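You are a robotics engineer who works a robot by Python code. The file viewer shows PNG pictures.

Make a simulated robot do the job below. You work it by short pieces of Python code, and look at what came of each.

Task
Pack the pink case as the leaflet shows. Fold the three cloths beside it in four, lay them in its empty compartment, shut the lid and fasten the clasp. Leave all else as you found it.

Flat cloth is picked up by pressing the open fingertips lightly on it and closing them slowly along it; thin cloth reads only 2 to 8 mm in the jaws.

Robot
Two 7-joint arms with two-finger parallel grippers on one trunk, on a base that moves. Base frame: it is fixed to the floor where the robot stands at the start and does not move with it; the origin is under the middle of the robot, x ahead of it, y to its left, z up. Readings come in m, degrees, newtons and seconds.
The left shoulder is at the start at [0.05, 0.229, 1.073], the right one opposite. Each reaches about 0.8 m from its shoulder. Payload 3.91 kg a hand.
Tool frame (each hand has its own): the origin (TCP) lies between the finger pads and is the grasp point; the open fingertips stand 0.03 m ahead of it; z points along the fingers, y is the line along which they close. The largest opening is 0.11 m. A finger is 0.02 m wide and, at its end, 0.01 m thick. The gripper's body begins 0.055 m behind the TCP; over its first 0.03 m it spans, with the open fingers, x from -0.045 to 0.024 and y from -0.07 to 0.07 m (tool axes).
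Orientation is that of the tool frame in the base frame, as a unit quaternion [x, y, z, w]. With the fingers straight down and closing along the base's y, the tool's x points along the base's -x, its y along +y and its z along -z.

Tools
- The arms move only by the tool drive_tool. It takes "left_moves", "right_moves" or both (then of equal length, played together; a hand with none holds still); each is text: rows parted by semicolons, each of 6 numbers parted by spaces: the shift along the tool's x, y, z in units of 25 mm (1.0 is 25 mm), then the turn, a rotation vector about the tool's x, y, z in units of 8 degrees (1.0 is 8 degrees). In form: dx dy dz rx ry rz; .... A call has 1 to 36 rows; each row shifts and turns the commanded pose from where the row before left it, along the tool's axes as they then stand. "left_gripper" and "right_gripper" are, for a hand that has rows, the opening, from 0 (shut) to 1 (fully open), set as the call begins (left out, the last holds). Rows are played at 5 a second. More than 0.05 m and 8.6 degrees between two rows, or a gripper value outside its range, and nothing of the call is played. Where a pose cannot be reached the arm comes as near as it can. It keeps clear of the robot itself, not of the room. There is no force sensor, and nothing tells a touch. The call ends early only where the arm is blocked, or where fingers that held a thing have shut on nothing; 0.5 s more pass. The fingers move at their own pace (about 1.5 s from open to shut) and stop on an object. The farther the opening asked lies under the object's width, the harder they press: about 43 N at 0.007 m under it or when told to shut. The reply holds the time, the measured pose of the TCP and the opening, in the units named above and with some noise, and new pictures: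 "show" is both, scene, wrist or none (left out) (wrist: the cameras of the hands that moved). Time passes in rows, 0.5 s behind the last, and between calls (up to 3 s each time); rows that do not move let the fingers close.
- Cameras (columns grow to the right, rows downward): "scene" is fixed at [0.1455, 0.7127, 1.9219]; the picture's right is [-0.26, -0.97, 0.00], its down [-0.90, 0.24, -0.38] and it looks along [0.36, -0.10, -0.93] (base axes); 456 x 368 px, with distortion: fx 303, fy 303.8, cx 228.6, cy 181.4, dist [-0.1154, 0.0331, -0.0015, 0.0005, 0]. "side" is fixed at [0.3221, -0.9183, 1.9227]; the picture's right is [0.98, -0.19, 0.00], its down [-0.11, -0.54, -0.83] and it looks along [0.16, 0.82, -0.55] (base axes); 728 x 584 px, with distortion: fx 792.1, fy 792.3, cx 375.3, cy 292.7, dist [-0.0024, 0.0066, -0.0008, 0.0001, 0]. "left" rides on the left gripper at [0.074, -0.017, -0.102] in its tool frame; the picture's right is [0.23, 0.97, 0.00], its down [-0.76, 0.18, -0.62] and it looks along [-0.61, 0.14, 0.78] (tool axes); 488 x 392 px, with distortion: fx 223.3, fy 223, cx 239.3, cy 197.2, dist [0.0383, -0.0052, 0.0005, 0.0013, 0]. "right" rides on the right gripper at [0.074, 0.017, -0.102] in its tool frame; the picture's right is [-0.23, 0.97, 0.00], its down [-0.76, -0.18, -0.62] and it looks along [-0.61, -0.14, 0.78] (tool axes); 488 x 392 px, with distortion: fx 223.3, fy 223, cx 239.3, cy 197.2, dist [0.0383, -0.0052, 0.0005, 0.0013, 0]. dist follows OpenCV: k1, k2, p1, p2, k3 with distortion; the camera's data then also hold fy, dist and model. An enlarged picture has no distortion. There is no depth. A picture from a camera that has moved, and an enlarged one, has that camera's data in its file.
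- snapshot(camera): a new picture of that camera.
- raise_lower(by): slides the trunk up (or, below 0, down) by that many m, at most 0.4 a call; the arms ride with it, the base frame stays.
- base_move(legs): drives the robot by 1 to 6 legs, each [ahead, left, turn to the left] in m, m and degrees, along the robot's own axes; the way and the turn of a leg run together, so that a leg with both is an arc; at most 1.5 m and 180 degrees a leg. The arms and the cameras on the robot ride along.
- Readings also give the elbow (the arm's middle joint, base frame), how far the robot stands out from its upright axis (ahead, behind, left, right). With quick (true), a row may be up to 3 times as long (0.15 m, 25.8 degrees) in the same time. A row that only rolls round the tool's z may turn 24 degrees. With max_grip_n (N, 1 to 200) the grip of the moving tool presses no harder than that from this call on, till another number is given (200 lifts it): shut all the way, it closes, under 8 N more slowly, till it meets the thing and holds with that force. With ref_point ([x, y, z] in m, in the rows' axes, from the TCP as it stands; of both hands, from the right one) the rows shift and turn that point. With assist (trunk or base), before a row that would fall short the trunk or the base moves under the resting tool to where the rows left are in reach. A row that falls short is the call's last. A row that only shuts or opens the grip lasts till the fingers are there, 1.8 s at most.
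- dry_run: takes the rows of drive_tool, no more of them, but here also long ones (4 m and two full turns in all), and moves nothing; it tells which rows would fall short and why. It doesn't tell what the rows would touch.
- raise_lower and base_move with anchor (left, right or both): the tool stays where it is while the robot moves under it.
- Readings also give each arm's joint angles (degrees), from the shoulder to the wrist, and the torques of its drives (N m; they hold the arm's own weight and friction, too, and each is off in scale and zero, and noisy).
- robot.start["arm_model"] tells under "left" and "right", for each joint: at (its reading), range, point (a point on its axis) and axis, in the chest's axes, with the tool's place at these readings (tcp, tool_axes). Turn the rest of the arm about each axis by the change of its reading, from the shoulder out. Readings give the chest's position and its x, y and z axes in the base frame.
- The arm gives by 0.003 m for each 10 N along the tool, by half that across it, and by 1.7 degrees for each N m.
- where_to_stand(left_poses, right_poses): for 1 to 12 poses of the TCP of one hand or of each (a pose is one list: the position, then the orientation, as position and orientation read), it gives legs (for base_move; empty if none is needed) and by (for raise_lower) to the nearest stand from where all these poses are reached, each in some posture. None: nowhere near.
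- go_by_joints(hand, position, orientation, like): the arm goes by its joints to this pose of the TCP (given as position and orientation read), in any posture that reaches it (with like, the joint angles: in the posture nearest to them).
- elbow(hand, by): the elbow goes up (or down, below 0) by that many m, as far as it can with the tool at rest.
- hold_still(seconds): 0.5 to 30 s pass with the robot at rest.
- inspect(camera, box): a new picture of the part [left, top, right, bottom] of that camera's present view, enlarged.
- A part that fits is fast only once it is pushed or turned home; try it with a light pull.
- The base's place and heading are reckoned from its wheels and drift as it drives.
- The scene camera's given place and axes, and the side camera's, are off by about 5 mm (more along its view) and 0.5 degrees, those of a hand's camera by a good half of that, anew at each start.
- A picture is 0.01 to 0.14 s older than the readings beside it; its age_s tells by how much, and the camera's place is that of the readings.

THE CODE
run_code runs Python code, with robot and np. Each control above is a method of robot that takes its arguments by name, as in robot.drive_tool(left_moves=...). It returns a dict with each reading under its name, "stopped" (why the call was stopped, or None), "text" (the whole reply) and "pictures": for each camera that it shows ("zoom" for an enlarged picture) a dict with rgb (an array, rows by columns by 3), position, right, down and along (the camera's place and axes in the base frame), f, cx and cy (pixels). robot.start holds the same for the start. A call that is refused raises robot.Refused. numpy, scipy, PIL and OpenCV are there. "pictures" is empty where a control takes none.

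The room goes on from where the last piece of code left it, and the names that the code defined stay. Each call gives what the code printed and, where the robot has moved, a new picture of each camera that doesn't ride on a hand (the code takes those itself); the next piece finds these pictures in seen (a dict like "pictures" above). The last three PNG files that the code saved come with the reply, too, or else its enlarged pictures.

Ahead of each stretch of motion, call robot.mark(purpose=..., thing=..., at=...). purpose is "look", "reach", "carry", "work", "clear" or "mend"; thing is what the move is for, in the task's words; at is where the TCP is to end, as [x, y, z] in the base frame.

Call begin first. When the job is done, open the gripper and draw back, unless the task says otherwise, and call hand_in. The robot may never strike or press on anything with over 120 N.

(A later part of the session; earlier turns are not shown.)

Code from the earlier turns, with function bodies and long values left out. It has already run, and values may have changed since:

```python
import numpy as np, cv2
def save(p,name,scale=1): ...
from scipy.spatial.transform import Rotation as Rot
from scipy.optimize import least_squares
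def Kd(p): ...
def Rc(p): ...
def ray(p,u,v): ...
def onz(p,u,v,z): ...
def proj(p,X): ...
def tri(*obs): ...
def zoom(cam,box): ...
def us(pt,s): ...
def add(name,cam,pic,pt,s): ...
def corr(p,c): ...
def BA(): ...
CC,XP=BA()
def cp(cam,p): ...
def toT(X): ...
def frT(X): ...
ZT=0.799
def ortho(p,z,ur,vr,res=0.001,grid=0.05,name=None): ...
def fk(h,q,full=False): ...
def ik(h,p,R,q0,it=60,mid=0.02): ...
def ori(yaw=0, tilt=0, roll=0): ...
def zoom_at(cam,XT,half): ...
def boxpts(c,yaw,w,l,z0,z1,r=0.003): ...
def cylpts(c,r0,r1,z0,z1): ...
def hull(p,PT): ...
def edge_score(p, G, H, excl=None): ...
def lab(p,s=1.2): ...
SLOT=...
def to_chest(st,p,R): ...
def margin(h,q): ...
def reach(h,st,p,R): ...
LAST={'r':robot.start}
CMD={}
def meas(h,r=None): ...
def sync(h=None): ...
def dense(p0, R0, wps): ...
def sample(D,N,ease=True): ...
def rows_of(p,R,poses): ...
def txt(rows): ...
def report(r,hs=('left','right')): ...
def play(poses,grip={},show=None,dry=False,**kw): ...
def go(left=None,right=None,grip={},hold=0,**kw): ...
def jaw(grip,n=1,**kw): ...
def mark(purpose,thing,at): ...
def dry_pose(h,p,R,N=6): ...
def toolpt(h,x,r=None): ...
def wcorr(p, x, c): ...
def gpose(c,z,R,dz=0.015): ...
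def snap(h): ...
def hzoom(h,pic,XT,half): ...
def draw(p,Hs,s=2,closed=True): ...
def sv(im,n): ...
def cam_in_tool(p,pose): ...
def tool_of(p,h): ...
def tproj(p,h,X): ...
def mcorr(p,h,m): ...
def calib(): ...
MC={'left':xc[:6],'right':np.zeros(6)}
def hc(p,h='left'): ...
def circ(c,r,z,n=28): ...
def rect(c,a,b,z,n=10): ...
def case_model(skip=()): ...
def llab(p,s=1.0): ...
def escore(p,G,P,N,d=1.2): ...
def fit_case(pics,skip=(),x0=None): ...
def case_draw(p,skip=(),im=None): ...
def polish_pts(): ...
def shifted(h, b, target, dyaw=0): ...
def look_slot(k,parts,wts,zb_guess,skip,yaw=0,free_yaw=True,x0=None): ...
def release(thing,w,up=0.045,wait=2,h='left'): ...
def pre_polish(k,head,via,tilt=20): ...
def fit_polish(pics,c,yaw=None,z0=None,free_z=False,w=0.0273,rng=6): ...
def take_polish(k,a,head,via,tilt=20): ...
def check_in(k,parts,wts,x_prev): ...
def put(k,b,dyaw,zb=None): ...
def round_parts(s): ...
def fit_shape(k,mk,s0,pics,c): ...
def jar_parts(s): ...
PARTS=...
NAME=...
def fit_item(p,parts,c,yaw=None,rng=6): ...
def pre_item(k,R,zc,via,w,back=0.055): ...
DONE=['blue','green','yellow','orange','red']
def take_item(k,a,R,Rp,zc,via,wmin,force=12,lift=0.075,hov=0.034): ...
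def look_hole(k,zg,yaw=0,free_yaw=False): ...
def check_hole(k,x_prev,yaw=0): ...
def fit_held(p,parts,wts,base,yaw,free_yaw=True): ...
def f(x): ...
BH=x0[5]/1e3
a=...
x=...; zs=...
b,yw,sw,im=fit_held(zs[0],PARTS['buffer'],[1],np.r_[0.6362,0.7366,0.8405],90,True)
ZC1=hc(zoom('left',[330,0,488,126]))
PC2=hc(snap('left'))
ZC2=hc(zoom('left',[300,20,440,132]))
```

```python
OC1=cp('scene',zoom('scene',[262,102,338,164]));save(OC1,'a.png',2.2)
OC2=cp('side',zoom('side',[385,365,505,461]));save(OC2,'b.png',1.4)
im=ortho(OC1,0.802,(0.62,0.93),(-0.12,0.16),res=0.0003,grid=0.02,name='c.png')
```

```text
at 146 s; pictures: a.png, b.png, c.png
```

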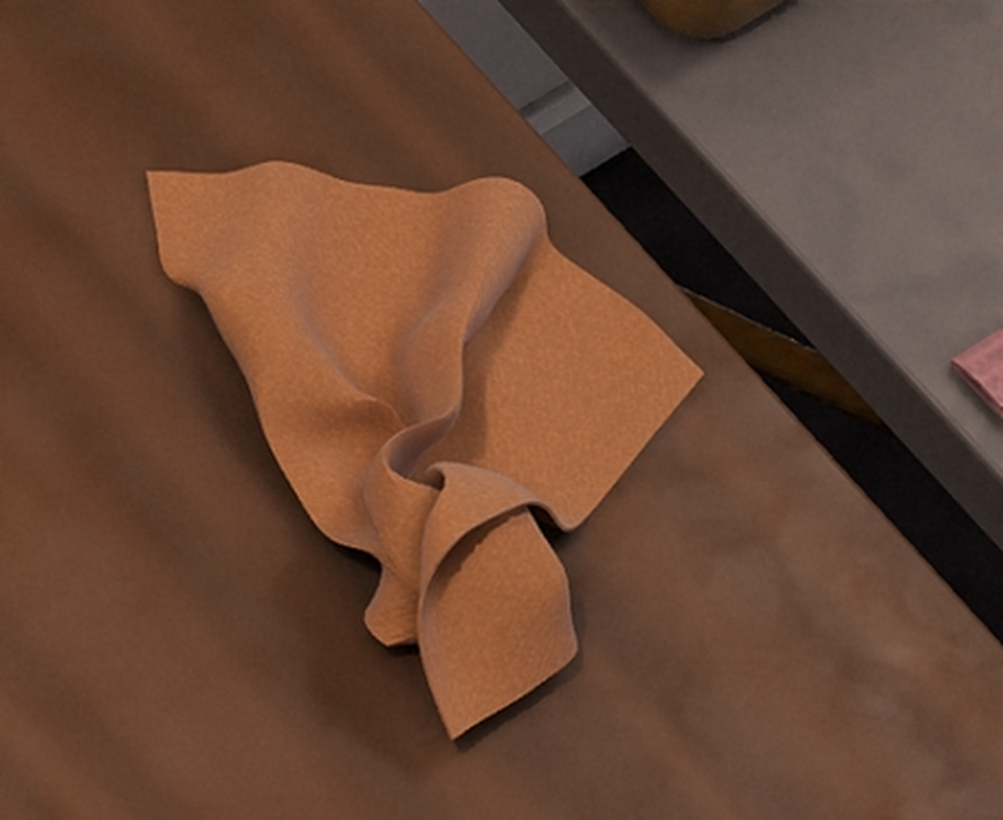

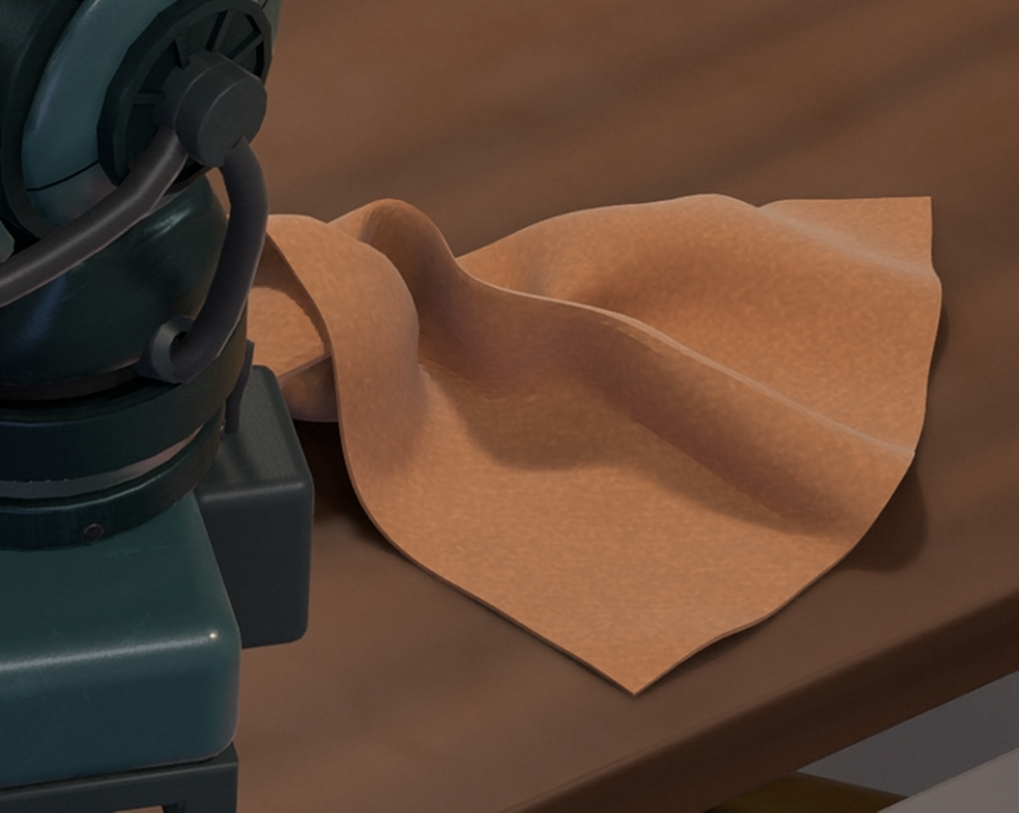

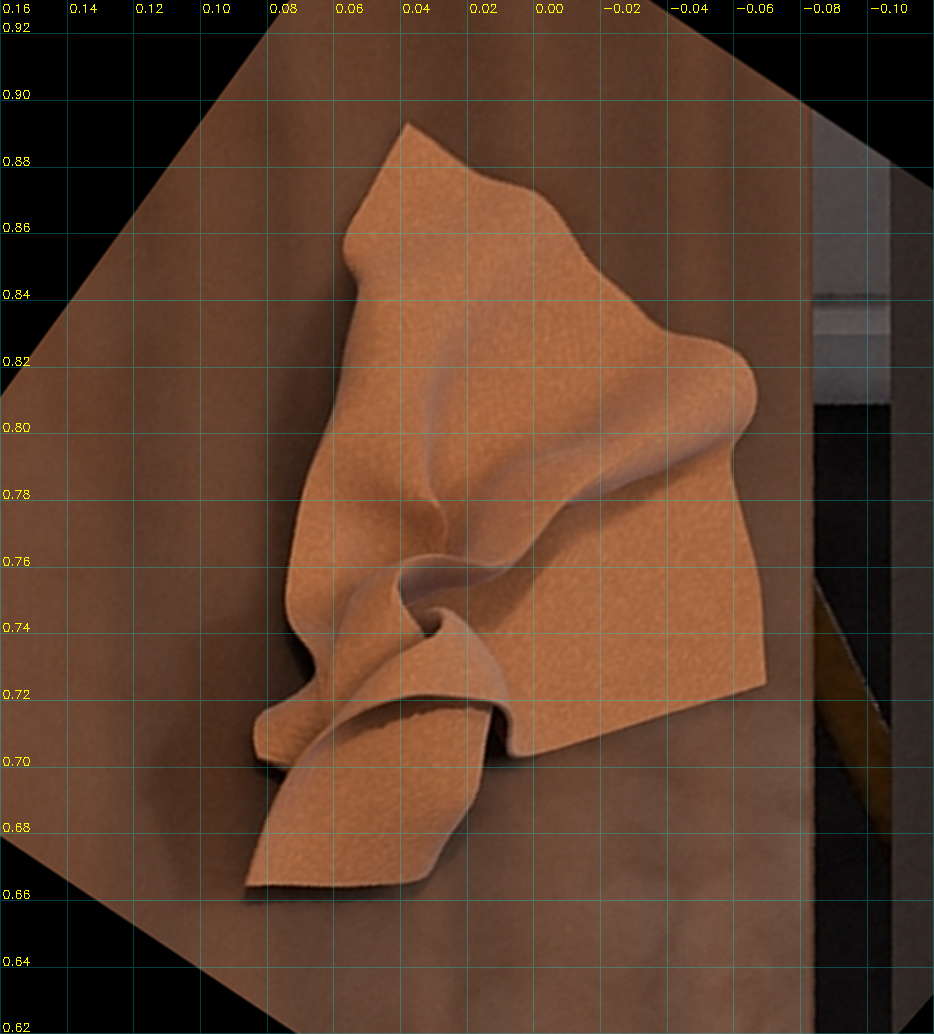

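```python
print(LAST['r']['text'])
def unit(a): return np.array([np.cos(np.radians(a)),np.sin(np.radians(a))])
TIP=0.0291
def tip_pose(c,z,R):
    # TCP so that the middle of the fingertips is over c and their lowest edge at z
    low=abs(R[2,0])*0.009;return np.array([c[0],c[1],z+low])-TIP*R[:,2]
def body_pts(p,R):
    P=[[x,y,z] for x in np.linspace(-0.045,0.024,5) for y in np.linspace(-0.07,0.07,9) for z in(-0.055,-0.07,-0.085,-0.11)]
    P+=[[0.045*np.cos(a),0.045*np.sin(a),z] for a in np.linspace(0,6.28,12) for z in(-0.13,-0.16,-0.19,-0.22)]
    P+=[[x,y,z] for x in(0.06,0.105) for y in(-0.035,0.035) for z in(-0.085,-0.13)]
    return p+np.array(P)@R.T
from scipy.spatial.distance import cdist
def gap(a,b): return cdist(body_pts(*a),body_pts(*b)).min()
ST=(0.2807,0.2035,-18.7,1.172)
c1=np.array([0.8935,0.0366]);c2=np.array([0.7259,-0.0701])
P1=c1+0.015*unit(-124)+0.021*unit(149);P2=c2+0.015*unit(8)+0.021*unit(103);print(P1,P2)
for hl,tl,hr,tr in((-120,12,5,12),(-115,15,10,10),(-110,20,10,10),(-126,10,15,5),(-110,15,20,10)):
    RL=ori(hl,tl);RR=ori(hr,tr);L=(tip_pose(P1,ZT,RL),RL);Rr=(tip_pose(P2,ZT,RR),RR)
    print(hl,tl,hr,tr,'gap',round(gap(L,Rr),3))
    for st in(ST,(0.30,0.15,-18.7,1.172)):
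        m,q,P=reach('left',st,*L);m2,q2,P2_=reach('right',st,*Rr);print('   ',round(m),q.round(),round(m2),q2.round())
```

```text
t: 145.5
left_position: [0.3666, 0.9056, 0.9346]
left_orientation: [0.808, -0.589, 0.001, 0.0]
left_grip_width: 0.0322
left_joint angles: [61.0, 122.7, -87.4, 102.3, 101.3, -65.4, 85.5]
left_joint torques: [-1.31, 5.99, 5.51, -0.95, 0.12, -0.09, -0.09]
left_elbow: [0.1201, 0.7841, 1.2461]
right_position: [0.4981, -0.1186, 1.0801]
right_orientation: [0.003, 1.0, 0.001, -0.001]
right_grip_width: 0.1099
right_joint angles: [70.7, 94.2, -50.9, 124.5, 102.9, -105.5, 32.8]
right_joint torques: [4.03, 3.87, 5.78, -0.09, 0.05, -0.03, -0.06]
right_elbow: [0.2451, -0.2572, 1.1859]
left joints allow a turn about the tool's z of: [250.0, -90.0]
trunk travel left (down, up): [-0.392, 0.111]
robot x, y, heading: [0.1995, 0.2785, -0.1]
stands out: [0.35, 0.3, 0.67, 0.6]
chest position: [0.1994, 0.2828, 1.1717]
chest axes: [[1.0, -0.0035, 0.0], [0.0035, 1.0, 0.0001], [0.0, -0.0001, 1.0]]
[0.8671 0.035 ] [ 0.736  -0.0476]
-120 12 5 12 gap 0.043
    14 [ 73.  -7. -76.  16.  82. -76. -81.] 32 [ 54.  26. -68.  89.  52. -83.  32.]
    37 [ 71.  14. -83.  52.  85. -75. -66.] 29 [ 53.  22. -70.  94.  48. -86.  40.]
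-115 15 10 10 gap 0.045
    21 [ 71.  -2. -75.  24.  83. -74. -74.] 31 [ 55.  25. -68.  87.  54. -84.  26.]
    39 [ 70.  16. -82.  54.  86. -73. -62.] 29 [ 54.  22. -71.  92.  51. -86.  34.]
-110 20 10 10 gap 0.048
    26 [ 70.   3. -77.  32.  89. -71. -68.] 31 [ 55.  25. -68.  87.  54. -84.  26.]
    42 [ 68.  19. -79.  56.  88. -70. -59.] 29 [ 54.  22. -71.  92.  51. -86.  34.]
-126 10 15 5 gap 0.045
    -2 [ 73. -12. -66.   8.  71. -77. -90.] 28 [ 57.  23. -69.  81.  58. -87.  19.]
    35 [ 71.  12. -84.  50.  85. -76. -71.] 26 [ 56.  19. -72.  87.  56. -89.  28.]
-110 15 20 10 gap 0.055
    23 [ 71.   0. -79.  30.  86. -72. -66.] 33 [ 56.  26. -69.  86.  57. -82.  15.]
    40 [ 69.  17. -82.  56.  85. -72. -55.] 30 [ 55.  22. -71.  91.  54. -85.  24.]
at 146 s; pictures: none, as the robot has not moved
```

```python
sync('right')
RL=ori(-110,15);RR=ori(12,8)
P1=c1+0.019*unit(-124)+0.021*unit(149);P2=c2+0.017*unit(8)+0.021*unit(103)
gl=tip_pose(P1,ZT,RL);gr=tip_pose(P2,ZT,RR)
mark('reach','orange cloth',gl)
wl=[([0.70,0.52,0.96],ori(15,0),0.22,0.08),([0.74,0.24,0.95],ori(-62,8),0.22,0.08),(gl+[-0.005,0.005,0.07],RL,0.2,0.02),(gl+[0,0,0.045],RL,0.1)]
wr=[([0.66,-0.12,0.98],ori(5,5),0.2,0.08),(gr+[0,0,0.07],RR,0.2,0.02),(gr+[0,0,0.045],RR,0.1)]
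r=go(left=wl,right=wr,dry=True)
print(dry_pose('left',gl,ori(-10,0)))
```

```text
31 every row is in reach
every row is in reach
at 146 s; pictures: scene, side
```

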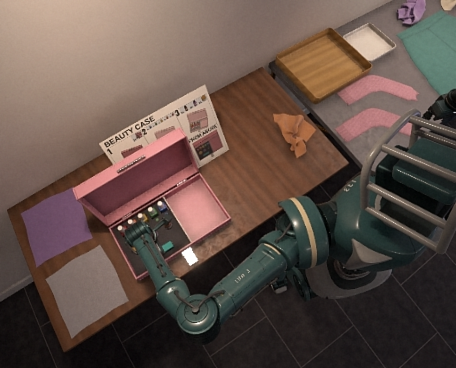

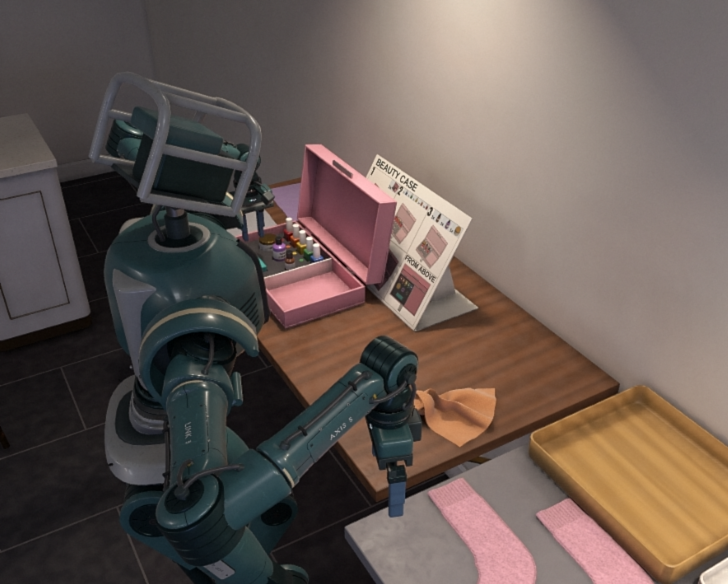

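```python
zr1=zoom('right',[90,140,230,252]);zr2=zoom('right',[280,100,420,212])
print([cam_in_tool(zr1,meas('right'))[0]])
sv(np.hstack([cv2.resize(z['rgb'],None,fx=2,fy=2,interpolation=cv2.INTER_CUBIC)[:,:700] for z in(zr1,zr2)]),'c.png')
r=go(left=wl,right=wr,grip={'left':0.03,'right':0.03})
pl=snap('left');pr=snap('right');save(pl,'a.png',2);save(pr,'b.png',2)
```

```text
[array([ 0.0751,  0.0173, -0.1033])]
left p [0.8653 0.0383 0.8755] err mm [-2.1 -0.5  1.1] deg [-0.2 -0.1 -0.3] w 0.0292 q [ 73.   5. -74.  40.  81. -78. -59.] elb [0.69 0.31 1.09]
right p [ 0.7336 -0.0482  0.8737] err mm [-0.4 -0.1 -0.4] deg [ 0.3  0.1 -0.2] w 0.0297 q [ 64.  26. -73.  87.  63. -86.  26.] elb [ 0.46 -0.23  1.05]
t 152.1 stopped None chest z 1.1718
at 152 s; pictures: scene, side, c.png, a.png, b.png
```

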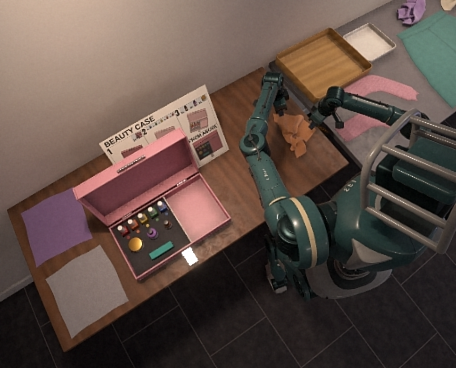

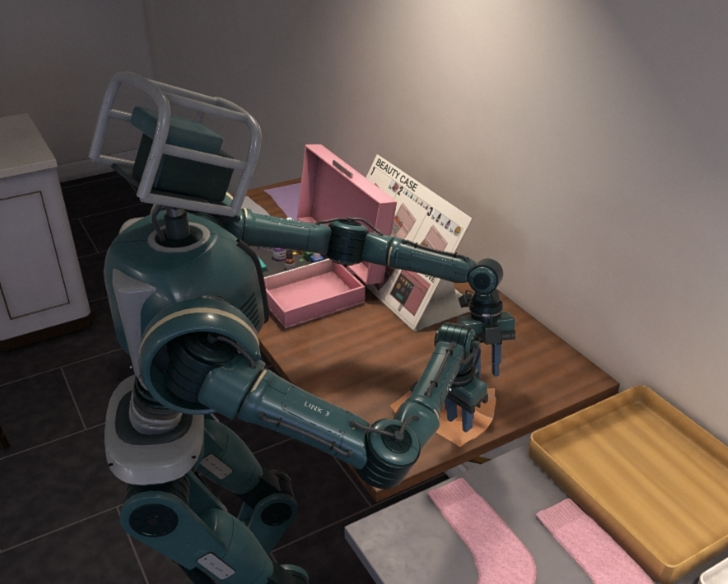

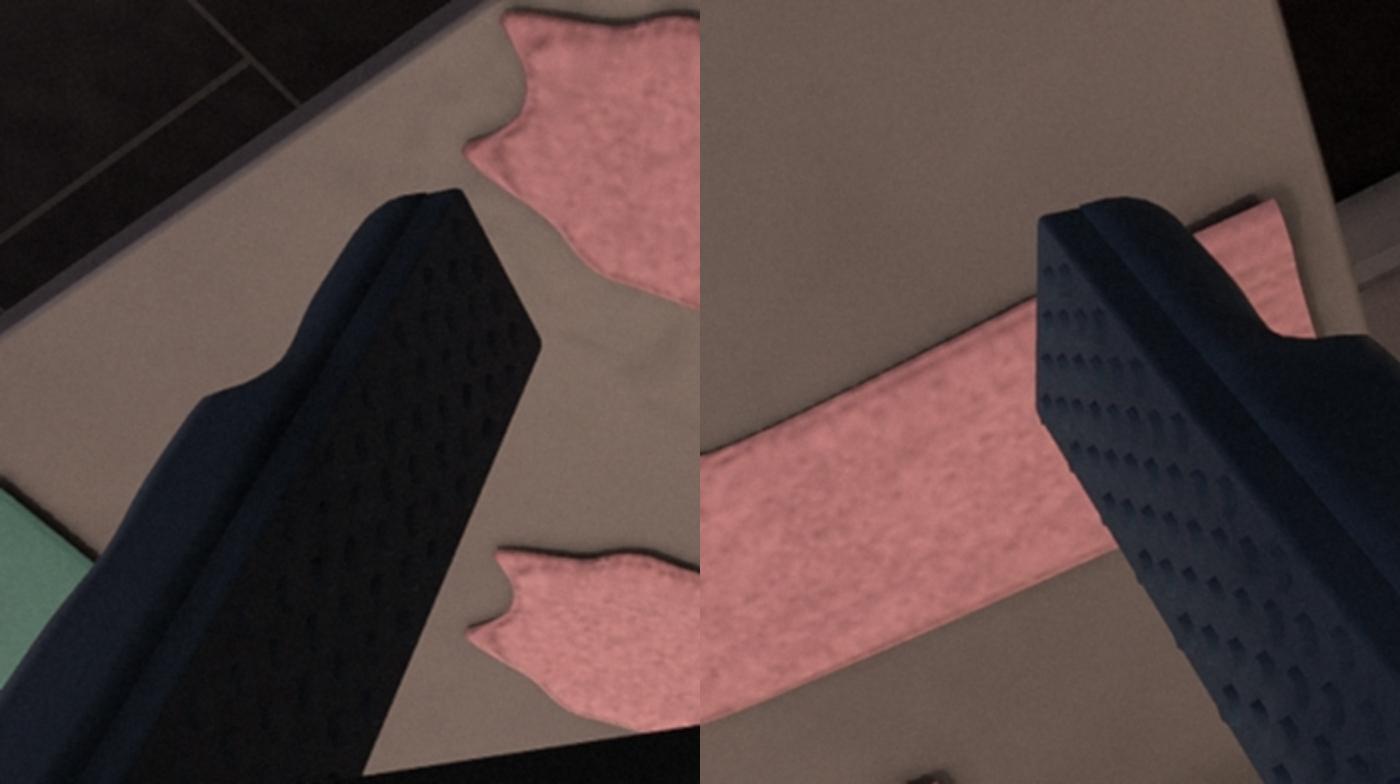

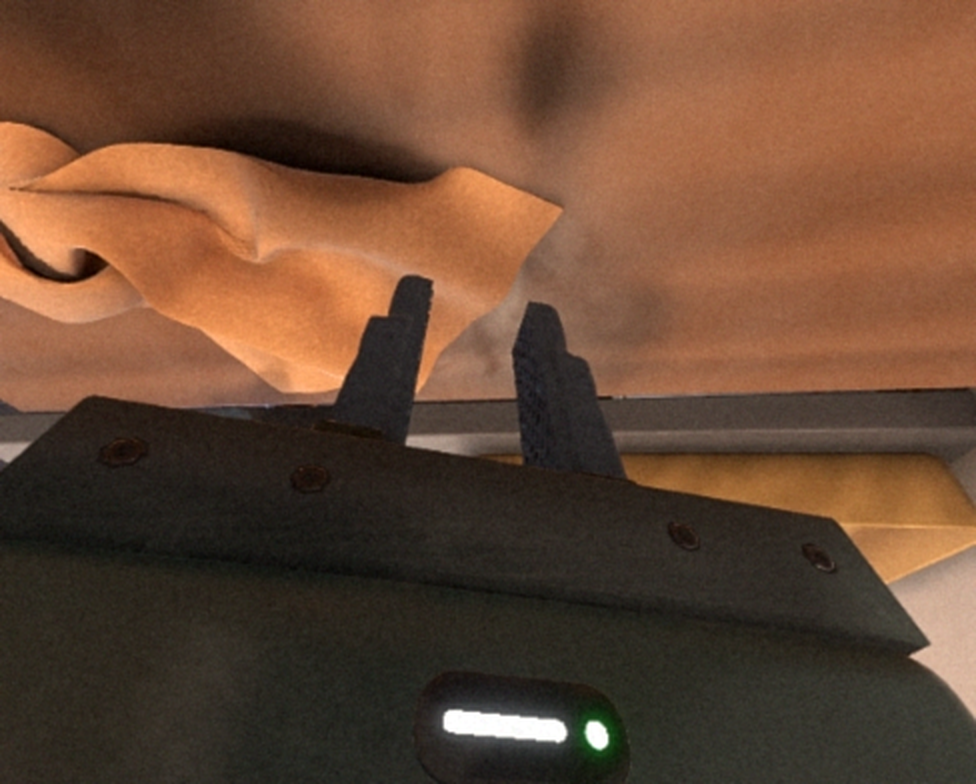

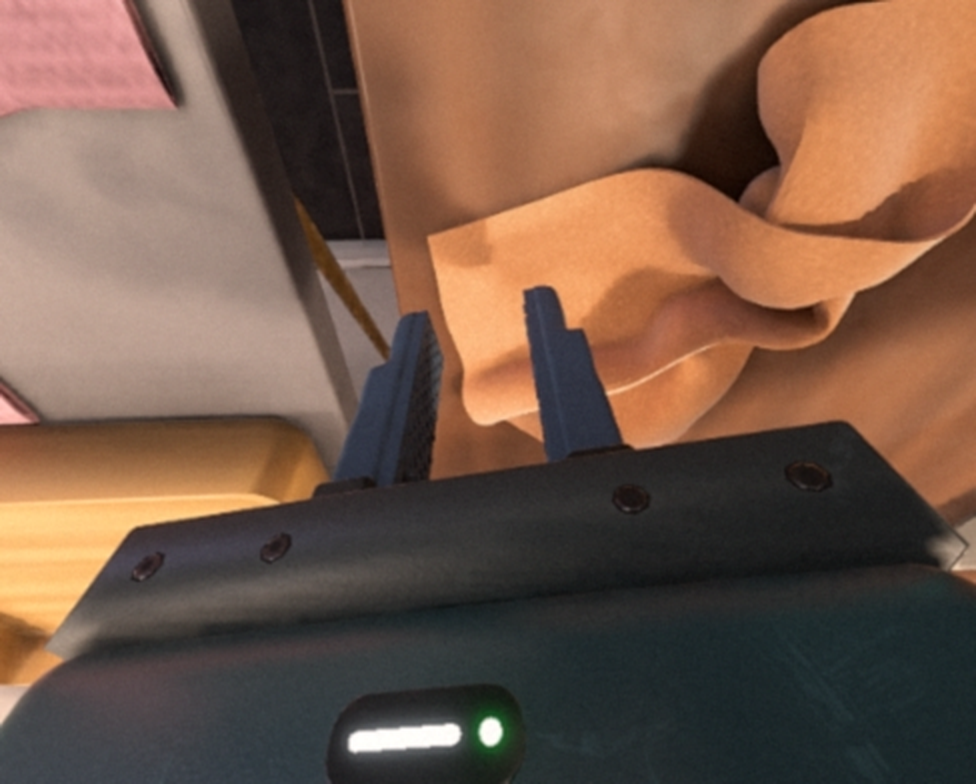

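```python
FR=[(zr1,1,-1,0.1099,us((461,188),2)),(zr1,-1,-1,0.1099,us((542,346),2)),(zr2,1,1,0.1099,us((339,217),2)),(zr2,-1,1,0.1099,us((338,412),2))]
def f(m):
    r=list(m[:3]/0.003)+list(m[3:]/0.006)
    for z,sx,sy,w,uv in FR:
        t,R=tool_of(z,'right');r+=list((proj(mcorr(z,'right',m),frT(t+R@[sx*0.0095,sy*(w/2+0.001),0.0291]))[0]-uv)*223/z['f']/0.3)
    return np.array(r)
s=least_squares(f,np.zeros(6),x_scale=0.001);MC['right']=s.x;print(s.x[:3]*1e3,np.degrees(s.x[3:]),s.fun.round(1))
qr=hc(pr,'right');ql=hc(pl)
print('c2',toT(onz(qr,*us((428,237),2),0.8003)),c2,'sock',toT(onz(qr,*us((178,108),2),0.805)),toT(XP['sock']),'edge',toT(onz(qr,*us((357,40),2),0.799)),toT(onz(qr,*us((401,300),2),0.799)))
print('c1',toT(onz(ql,*us((564,208),2),0.8005)),c1,'edge',toT(onz(ql,*us((960,388),2),0.799)),toT(onz(ql,*us((60,411),2),0.799)))
def tips_world(h,w,pose=None):
    p,R=pose or meas(h);return [p+R@[sx*0.0095,sy*(w/2+0.001),TIP] for sy in(-1,1) for sx in(1,-1)]
zs=cp('side',zoom('side',[430,350,530,430+20]));sv(draw(zs,[proj(zs,frT(tips_world('right',0.0297)))[[0,1,3,2]],proj(zs,frT(tips_world('left',0.0292)))[[0,1,3,2]]]),'a.png')
zs=cp('scene',zoom('scene',[255,85,335,150]));sv(draw(zs,[proj(zs,frT(tips_world('right',0.0297)))[[0,1,3,2]],proj(zs,frT(tips_world('left',0.0292)))[[0,1,3,2]]]),'b.png')
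print(LAST['r']['left_joint torques'],LAST['r']['right_joint torques'])
```

```text
[-2.102  -0.7986  1.0073] [ 0.159   0.1803 -0.1738] [-0.7 -0.3  0.3  0.5  0.5 -0.5 -0.2  1.1 -0.  -1.   0.4  0.9 -0.2 -1.2]
c2 [ 0.7281 -0.0652  0.8003] [ 0.7259 -0.0701] sock [ 0.6835 -0.1353  0.805 ] [ 0.6024 -0.1423  0.8051] edge [ 0.6691 -0.0797  0.799 ] [ 0.7571 -0.08    0.799 ]
c1 [0.8928 0.0396 0.8005] [0.8935 0.0366] edge [ 1.09   -0.0817  0.799 ] [ 0.5598 -0.079   0.799 ]
[14.84, -0.95, 3.56, 3.55, 0.15, 0.13, -0.03] [14.34, 1.13, 6.46, 3.58, 0.09, 0.04, -0.03]
at 152 s; pictures: a.png, b.png
```

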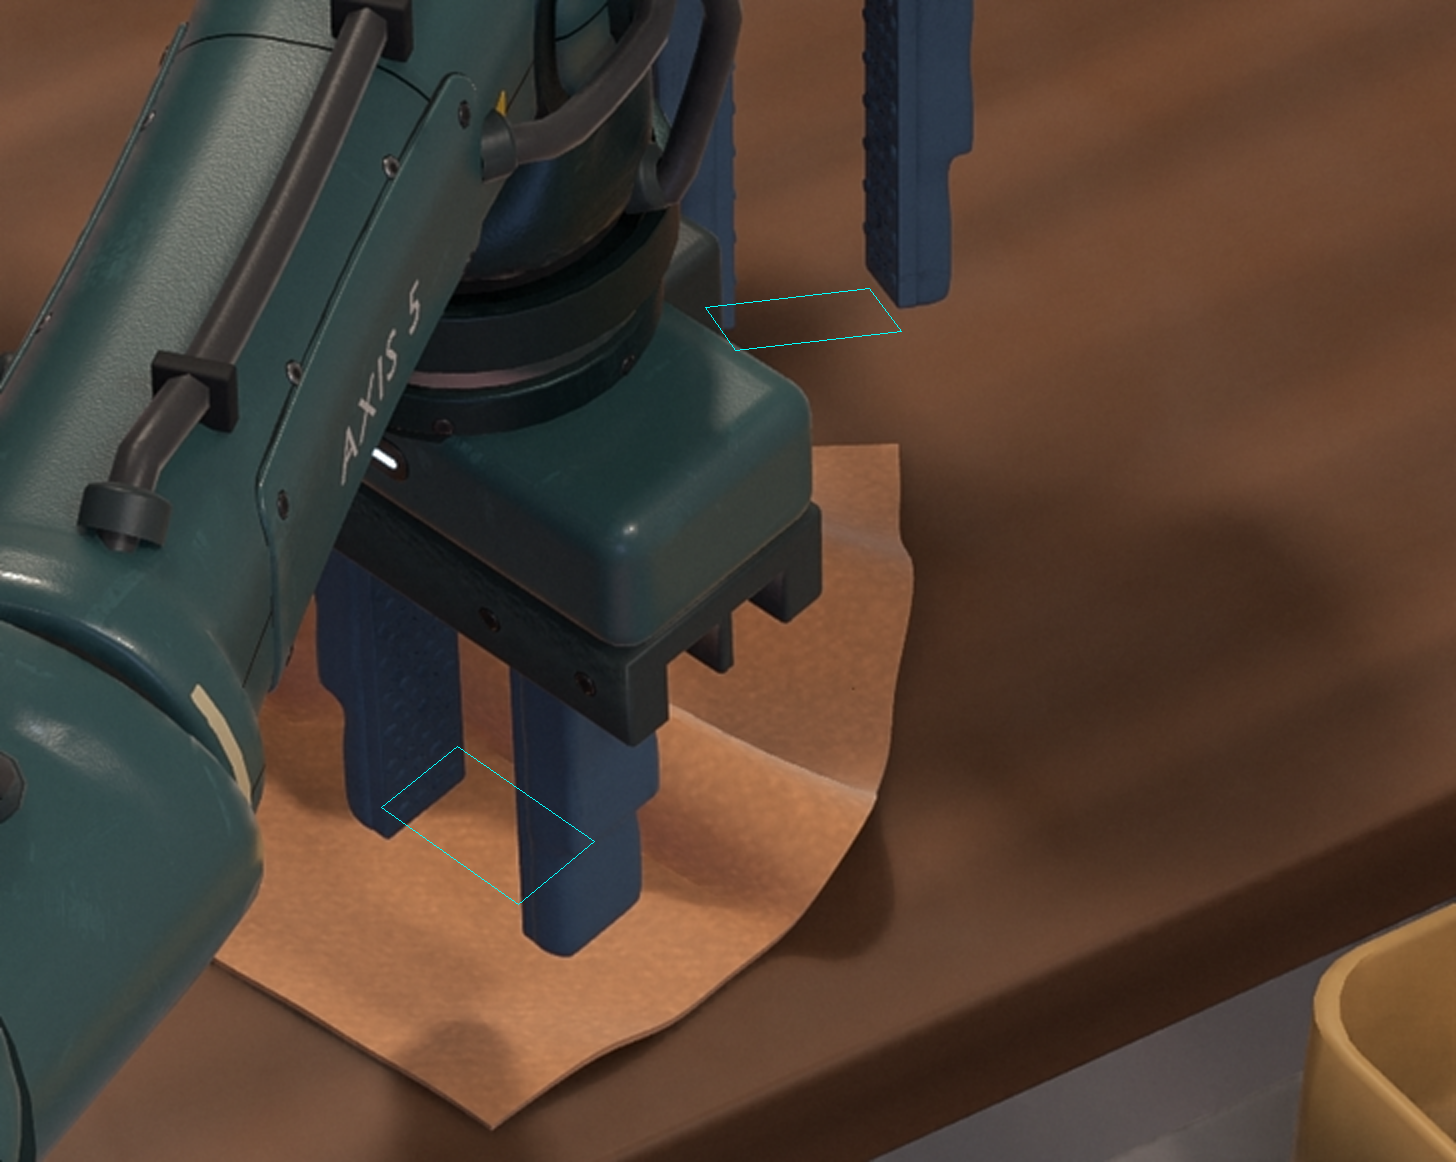

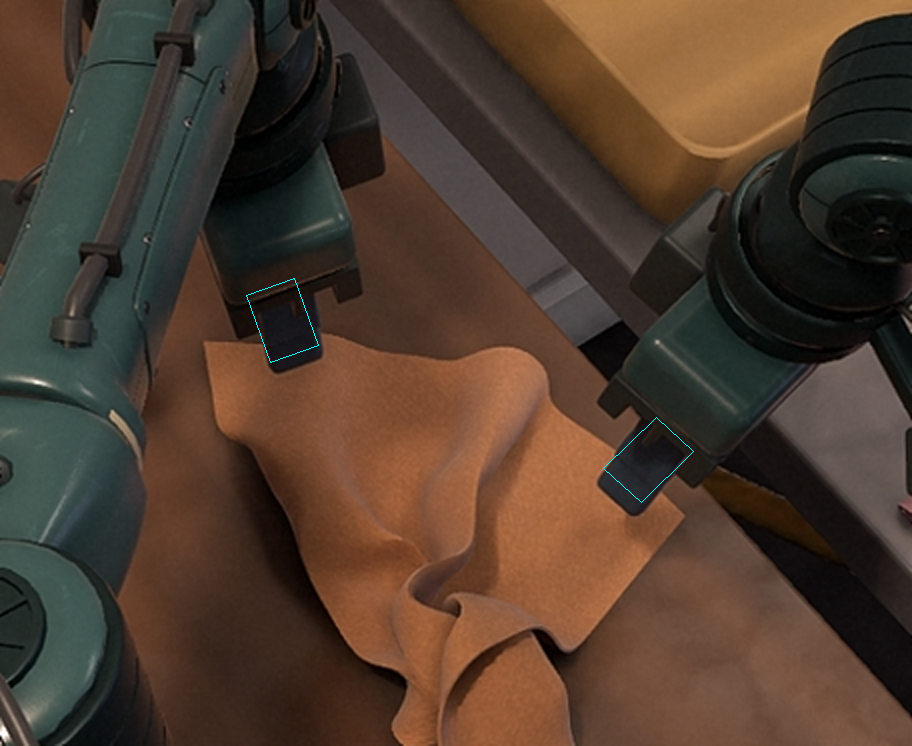

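```python
zs=cp('side',zoom('side',[430,350,530,450]))
def solve_off(h,w,tipobs,handobs):
    T=np.array(tips_world(h,w));c0=meas(h)[0]
    def f(x):
        r=list(x[:3]/0.005)+list(x[3:]/0.008)
        for p,i,uv in tipobs: r+=list((proj(p,frT(c0+Rot.from_rotvec(x[3:]).apply(T[i]-c0)+x[:3]))[0]-uv)*np.linalg.norm(frT(T[i])-p['position'])/p['f']/0.0007)
        for p,X,uv in handobs:
            q=wcorr(p,x,c0)
            if len(X)==3: r+=list((proj(q,frT(X))[0]-uv)*np.linalg.norm(frT(X)-p['position'])/p['f']/0.0007)
            else: r+=[(toT(onz(q,*uv,ZT))[X[0]]-X[1])/0.0012]
        return np.array(r)
    s=least_squares(f,np.zeros(6),x_scale=0.001);print(h,'true-told',s.x[:3]*1e3,np.degrees(s.x[3:]),s.fun.round(1));return s.x[:3]
for h,w in(('left',0.0292),('right',0.0297)): print(proj(zs,frT(tips_world(h,w)))*2)
EV=-0.0875
dL=solve_off('left',0.0292,[(zs,2,us((867,267),2)),(zs,3,us((900,308),2)),(zs,1,us((734,328),2))],[(ql,np.r_[c1,0.8005],us((564,208),2)),(ql,(1,EV),us((960,388),2)),(ql,(1,EV),us((60,411),2))])
dR=solve_off('right',0.0297,[(zs,2,us((388,838),2)),(zs,3,us((465,776),2)),(zs,0,us((524,934),2))],[(qr,np.r_[c2,0.8003],us((428,237),2)),(qr,(1,EV),us((357,40),2)),(qr,(1,EV),us((401,300),2))])
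```

```text
[[704.2078 306.8596]
 [734.3234 349.7346]
 [868.9039 287.6103]
 [900.6983 330.1665]]
[[517.3909 903.2522]
 [593.9609 840.214 ]
 [380.5868 806.7335]
 [456.9938 745.0259]]
left true-told [-0.1328  0.5641  4.9042] [-0.1766  0.0629  0.1704] [-0.   0.1  1.  -0.4  0.1  0.4  0.6 -0.3  0.3  0.   0.2 -0.   1.   0.5 -0.1  0.2]
right true-told [-2.4287 -5.7123 -0.9691] [-0.1743 -0.1335  0.1923] [-0.5 -1.1 -0.2 -0.4 -0.3  0.4  0.2 -0.3 -0.  -0.4  0.6 -0.2  1.6  0.7  1.6  1.5]
at 152 s; pictures: 260_zoom.png
```

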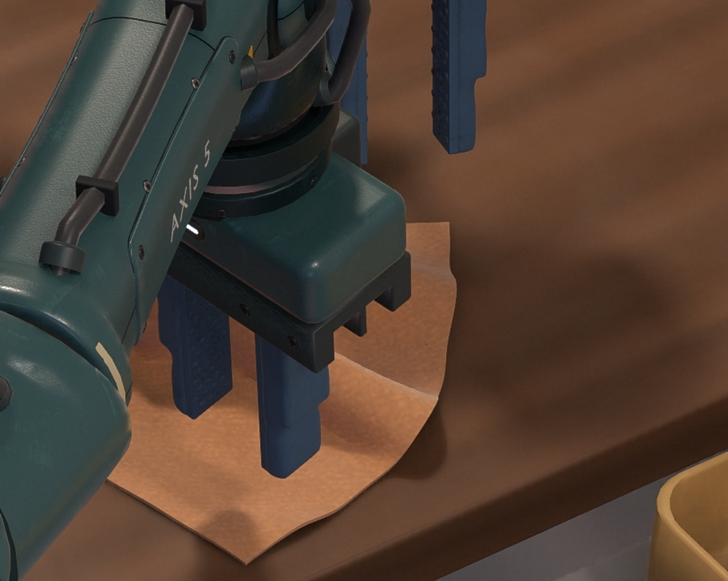

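```python
def torq(r=None):
    r=r or LAST['r'];return {h:np.array(r[h+'_joint torques']) for h in('left','right')}
T0=torq()
eL=meas('left')[0]-CMD['left'][0];eR=meas('right')[0]-CMD['right'][0]
tl=gl-dL-eL+[0,0,-0.001];tr=gr-dR-eR+[0,0,-0.001]
mark('reach','orange cloth',tl)
r=go(left=[(tl+[0,0,0.012],RL,0.06),(tl,RL,0.03)],right=[(tr+[0,0,0.012],RR,0.06),(tr,RR,0.03)])
T1=torq();print({h:(T1[h]-T0[h]).round(2) for h in T0})
def both(box=(150,80,330,224)):
    sv(np.hstack([cv2.resize(zoom(h,box)['rgb'],None,fx=1.5,fy=1.5,interpolation=cv2.INTER_CUBIC) for h in('left','right')]),'a.png')
both();save(zoom('side',[430,350,530,450]),'b.png',1.5)
```

```text
left p [0.8681 0.0383 0.8273] err mm [-1.6 -0.4  4.8] deg [-0.2 -0.1 -0.3] w 0.0292 q [ 70.  -0. -73.  28.  80. -74. -67.] elb [0.67 0.29 1.07]
right p [ 0.7369 -0.0423  0.8338] err mm [ 0.  -0.   4.4] deg [ 0.4 -0.1 -0.2] w 0.0297 q [ 61.  24. -75.  83.  60. -82.  25.] elb [ 0.46 -0.21  1.03]
t 153.9 stopped None chest z 1.1723
{'left': array([-2.17, -1.18, -1.42, -0.91, -0.07,  0.07, -0.09]), 'right': array([-5.35, -1.05, -2.54, -1.48,  0.02,  0.22, -0.09])}
at 154 s; pictures: scene, side, a.png, b.png
```

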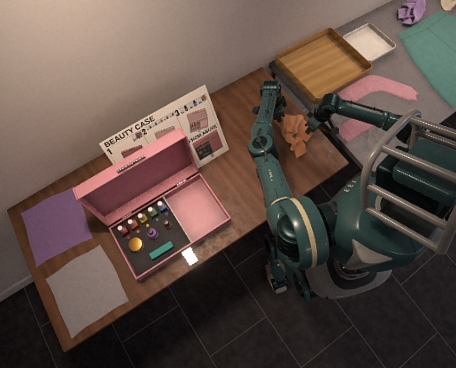

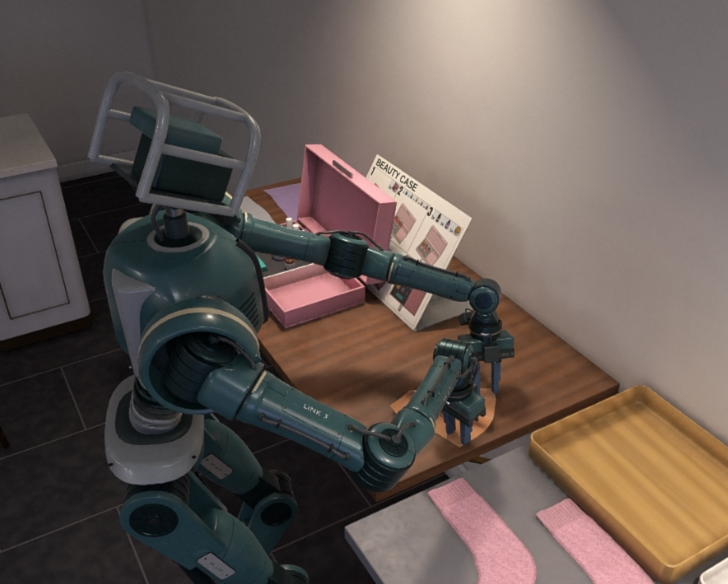

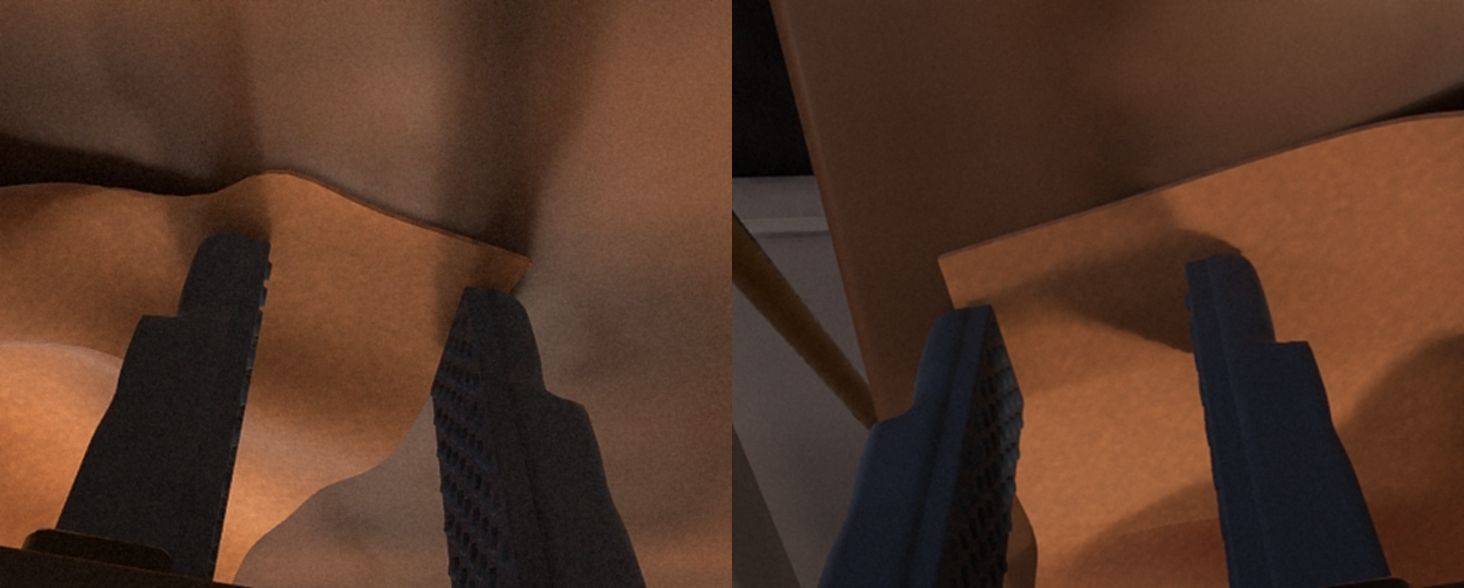

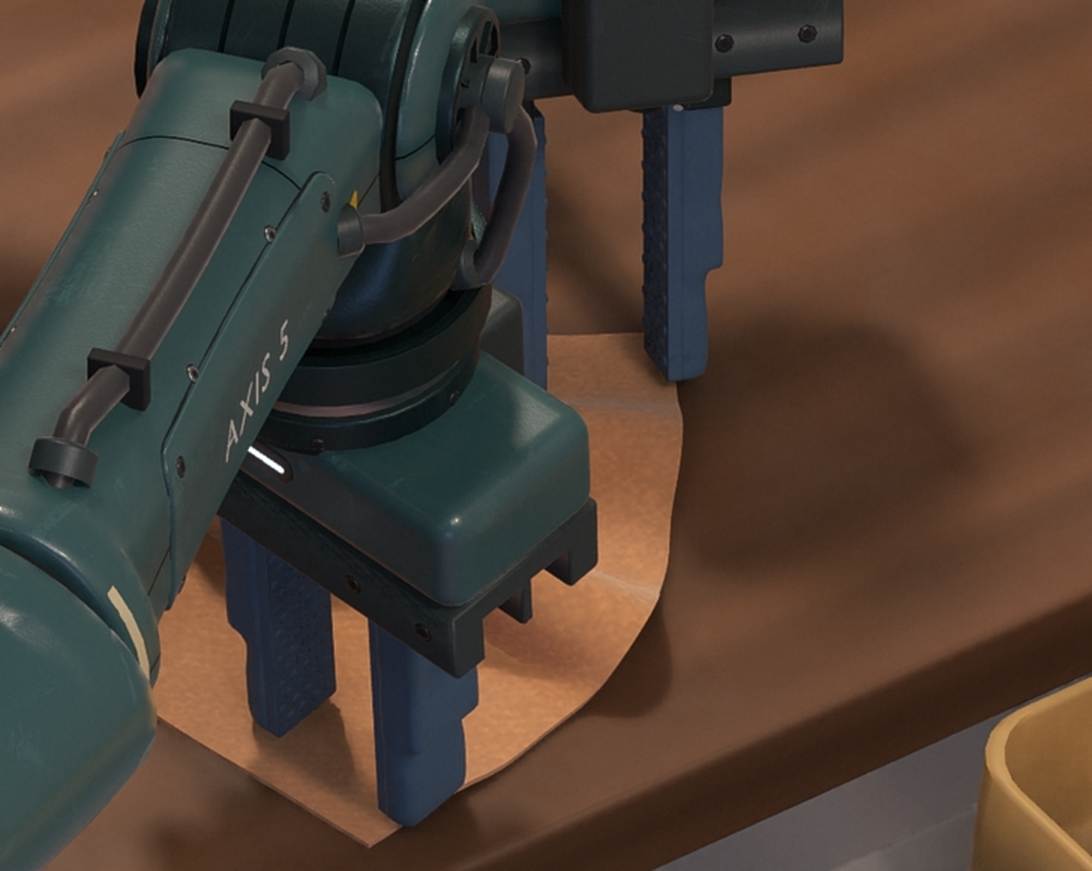

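```python
mark('work','orange cloth',CMD['left'][0])
def pinch(hs,ease=0.0012,n=7,force=25):
    return play({h:[(CMD[h][0]+[0,0,ease],CMD[h][1])]*n for h in hs},{h:0 for h in hs},max_grip_n=force)
r=pinch(('left','right'))
both();save(zoom('side',[430,350,530,450]),'b.png',1.5)
```

```text
left p [0.868  0.0379 0.8271] err mm [-1.7 -0.8  3.4] deg [-0.3 -0.  -0. ] w 0.0 q [ 70.  -0. -73.  29.  80. -74. -66.] elb [0.67 0.29 1.07]
right p [ 0.7368 -0.0416  0.8338] err mm [-0.1  0.7  3.2] deg [0.  0.  0.3] w 0.0016 q [ 61.  24. -75.  83.  60. -82.  25.] elb [ 0.46 -0.21  1.03]
t 155.3 stopped None chest z 1.1718
at 155 s; pictures: scene, side, a.png, b.png
```

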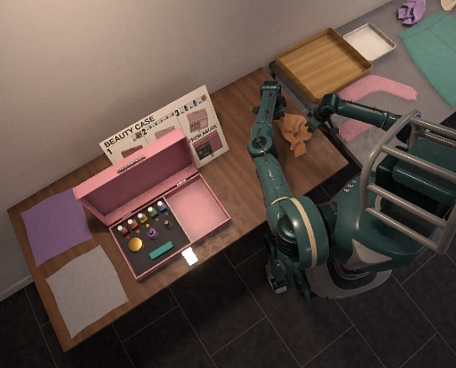

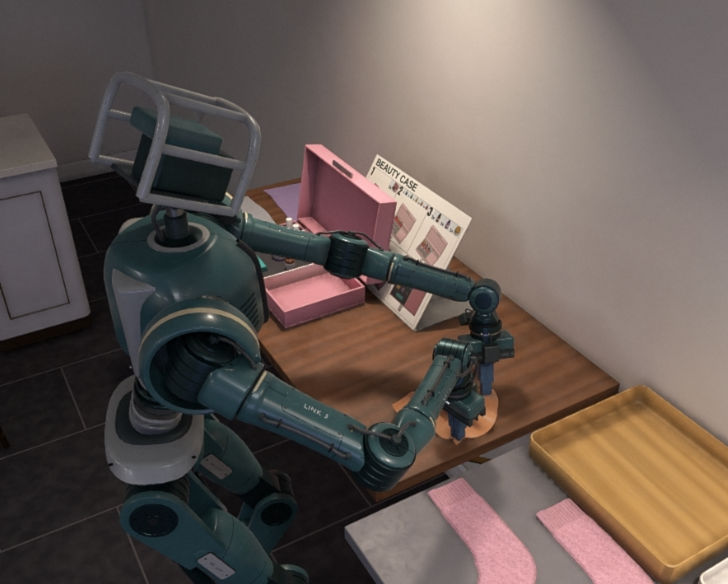

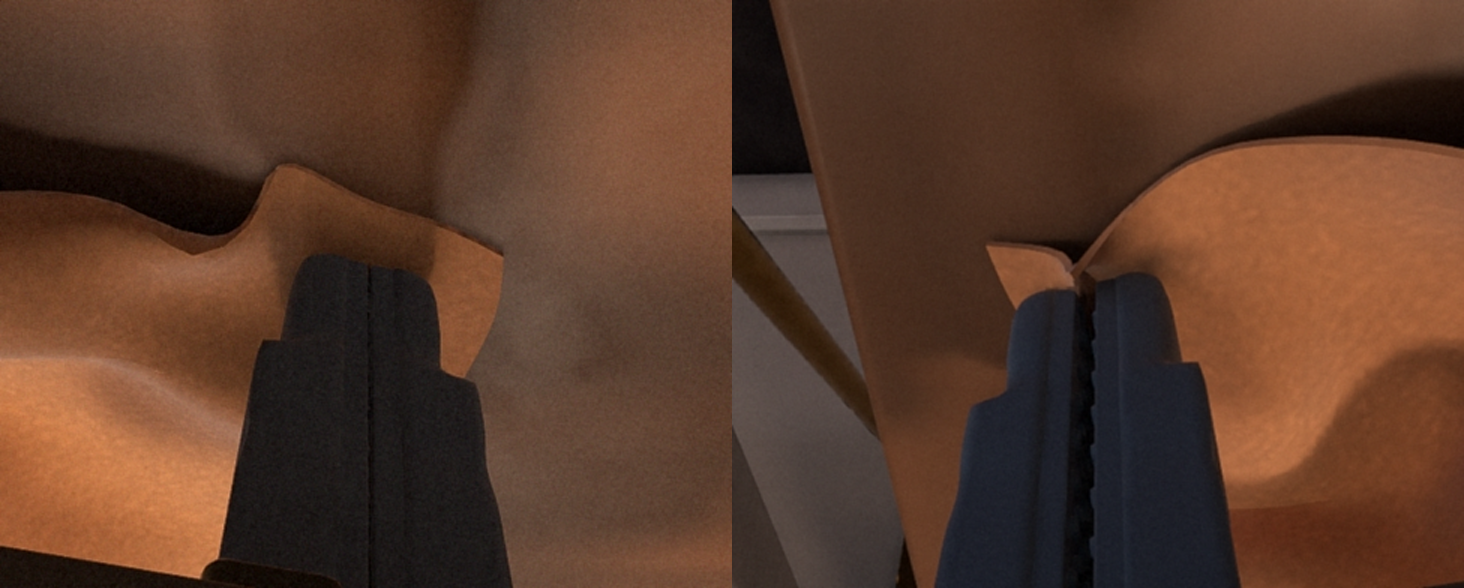

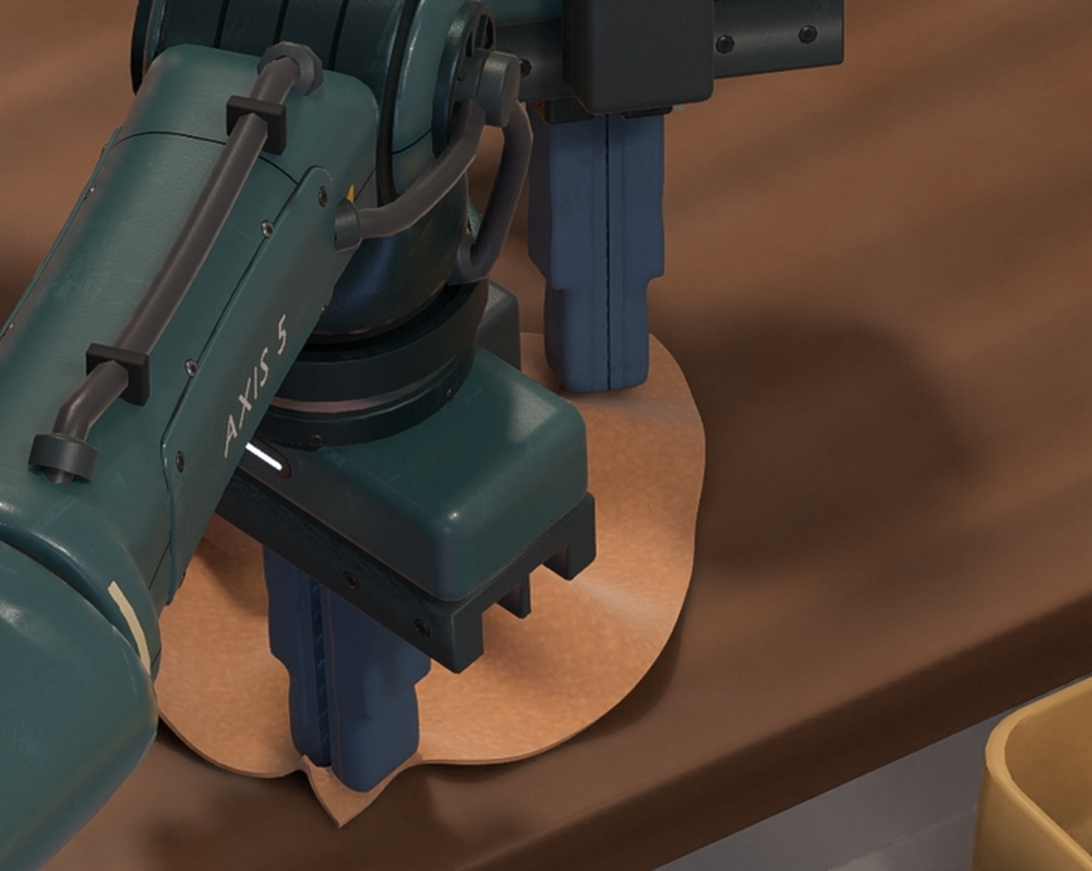

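```python
ql=hc(snap('left'));zl=hc(zoom('left',[150,80,330,224]))
cc=toT(onz(wcorr(zl,np.r_[dL,0,0,0],[0,0,0]),*us((503,256),1.5),0.8005));print(cc)
RL=ori(-114,2)
P1=cc[:2]+0.017*unit(-118)+0.029*unit(152);gl=tip_pose(P1,ZT,RL)
tl=gl-dL-eL+[0,0,0.0005]
print(gap((tl,RL),CMD['right']),reach('left',ST,tl,RL)[:2])
wl=[(CMD['left'][0]+[0,0,0.012],CMD['left'][1],0.06,0.004),(tl+[0,0,0.016],RL,0.06)]
print(go(left=wl+[(tl,RL,0.03)],dry=True)['text'])
```

```text
[0.8879 0.0398 0.8005]
0.018248138802990792 (np.float64(17.03872966994042), array([ 72.0922,  -5.9613, -82.5483,  26.0778,  75.5733, -77.1537, -63.1042]))
7 every row is in reach
every row is in reach
at 155 s; pictures: scene, side, 272_zoom.png
```

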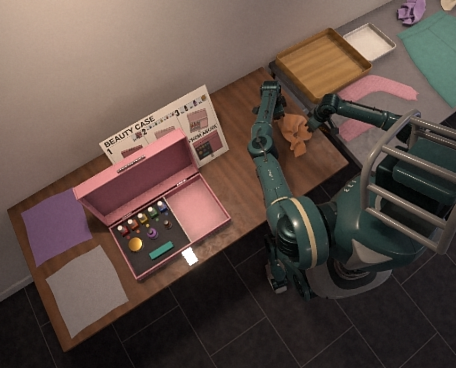

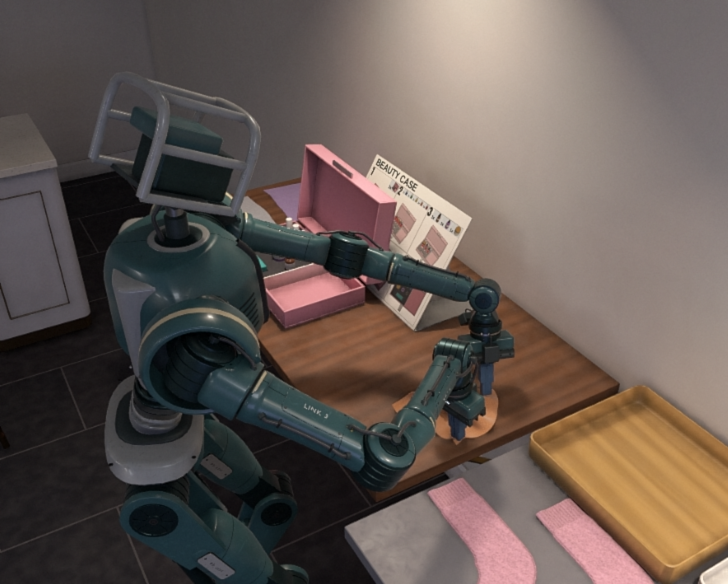

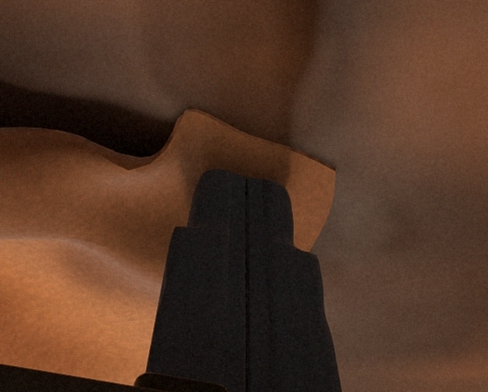

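```python
mark('mend','orange cloth',tl)
r=go(left=wl,grip={'left':0.044},max_grip_n=25)
zl=hc(zoom('left',[150,80,330,224]));zl=wcorr(zl,np.r_[dL,0,0,0],[0,0,0])
T=np.array(tips_world('left',0.044,(tl+dL+eL,RL)));T[:,2]=0.8003
sv(draw(zl,[proj(zl,frT(T))[[0,1,3,2]]]),'a.png');save(zoom('side',[430,350,530,450]),'b.png',1.5)
```

```text
left p [0.8561 0.0389 0.8412] err mm [-0.9 -0.4  2.3] deg [-0.3 -0.1 -0.2] w 0.0442 q [ 72.  -2. -79.  33.  73. -80. -60.] elb [0.67 0.28 1.08]
t 156.3 stopped None chest z 1.1717
at 156 s; pictures: scene, side, a.png, b.png
```

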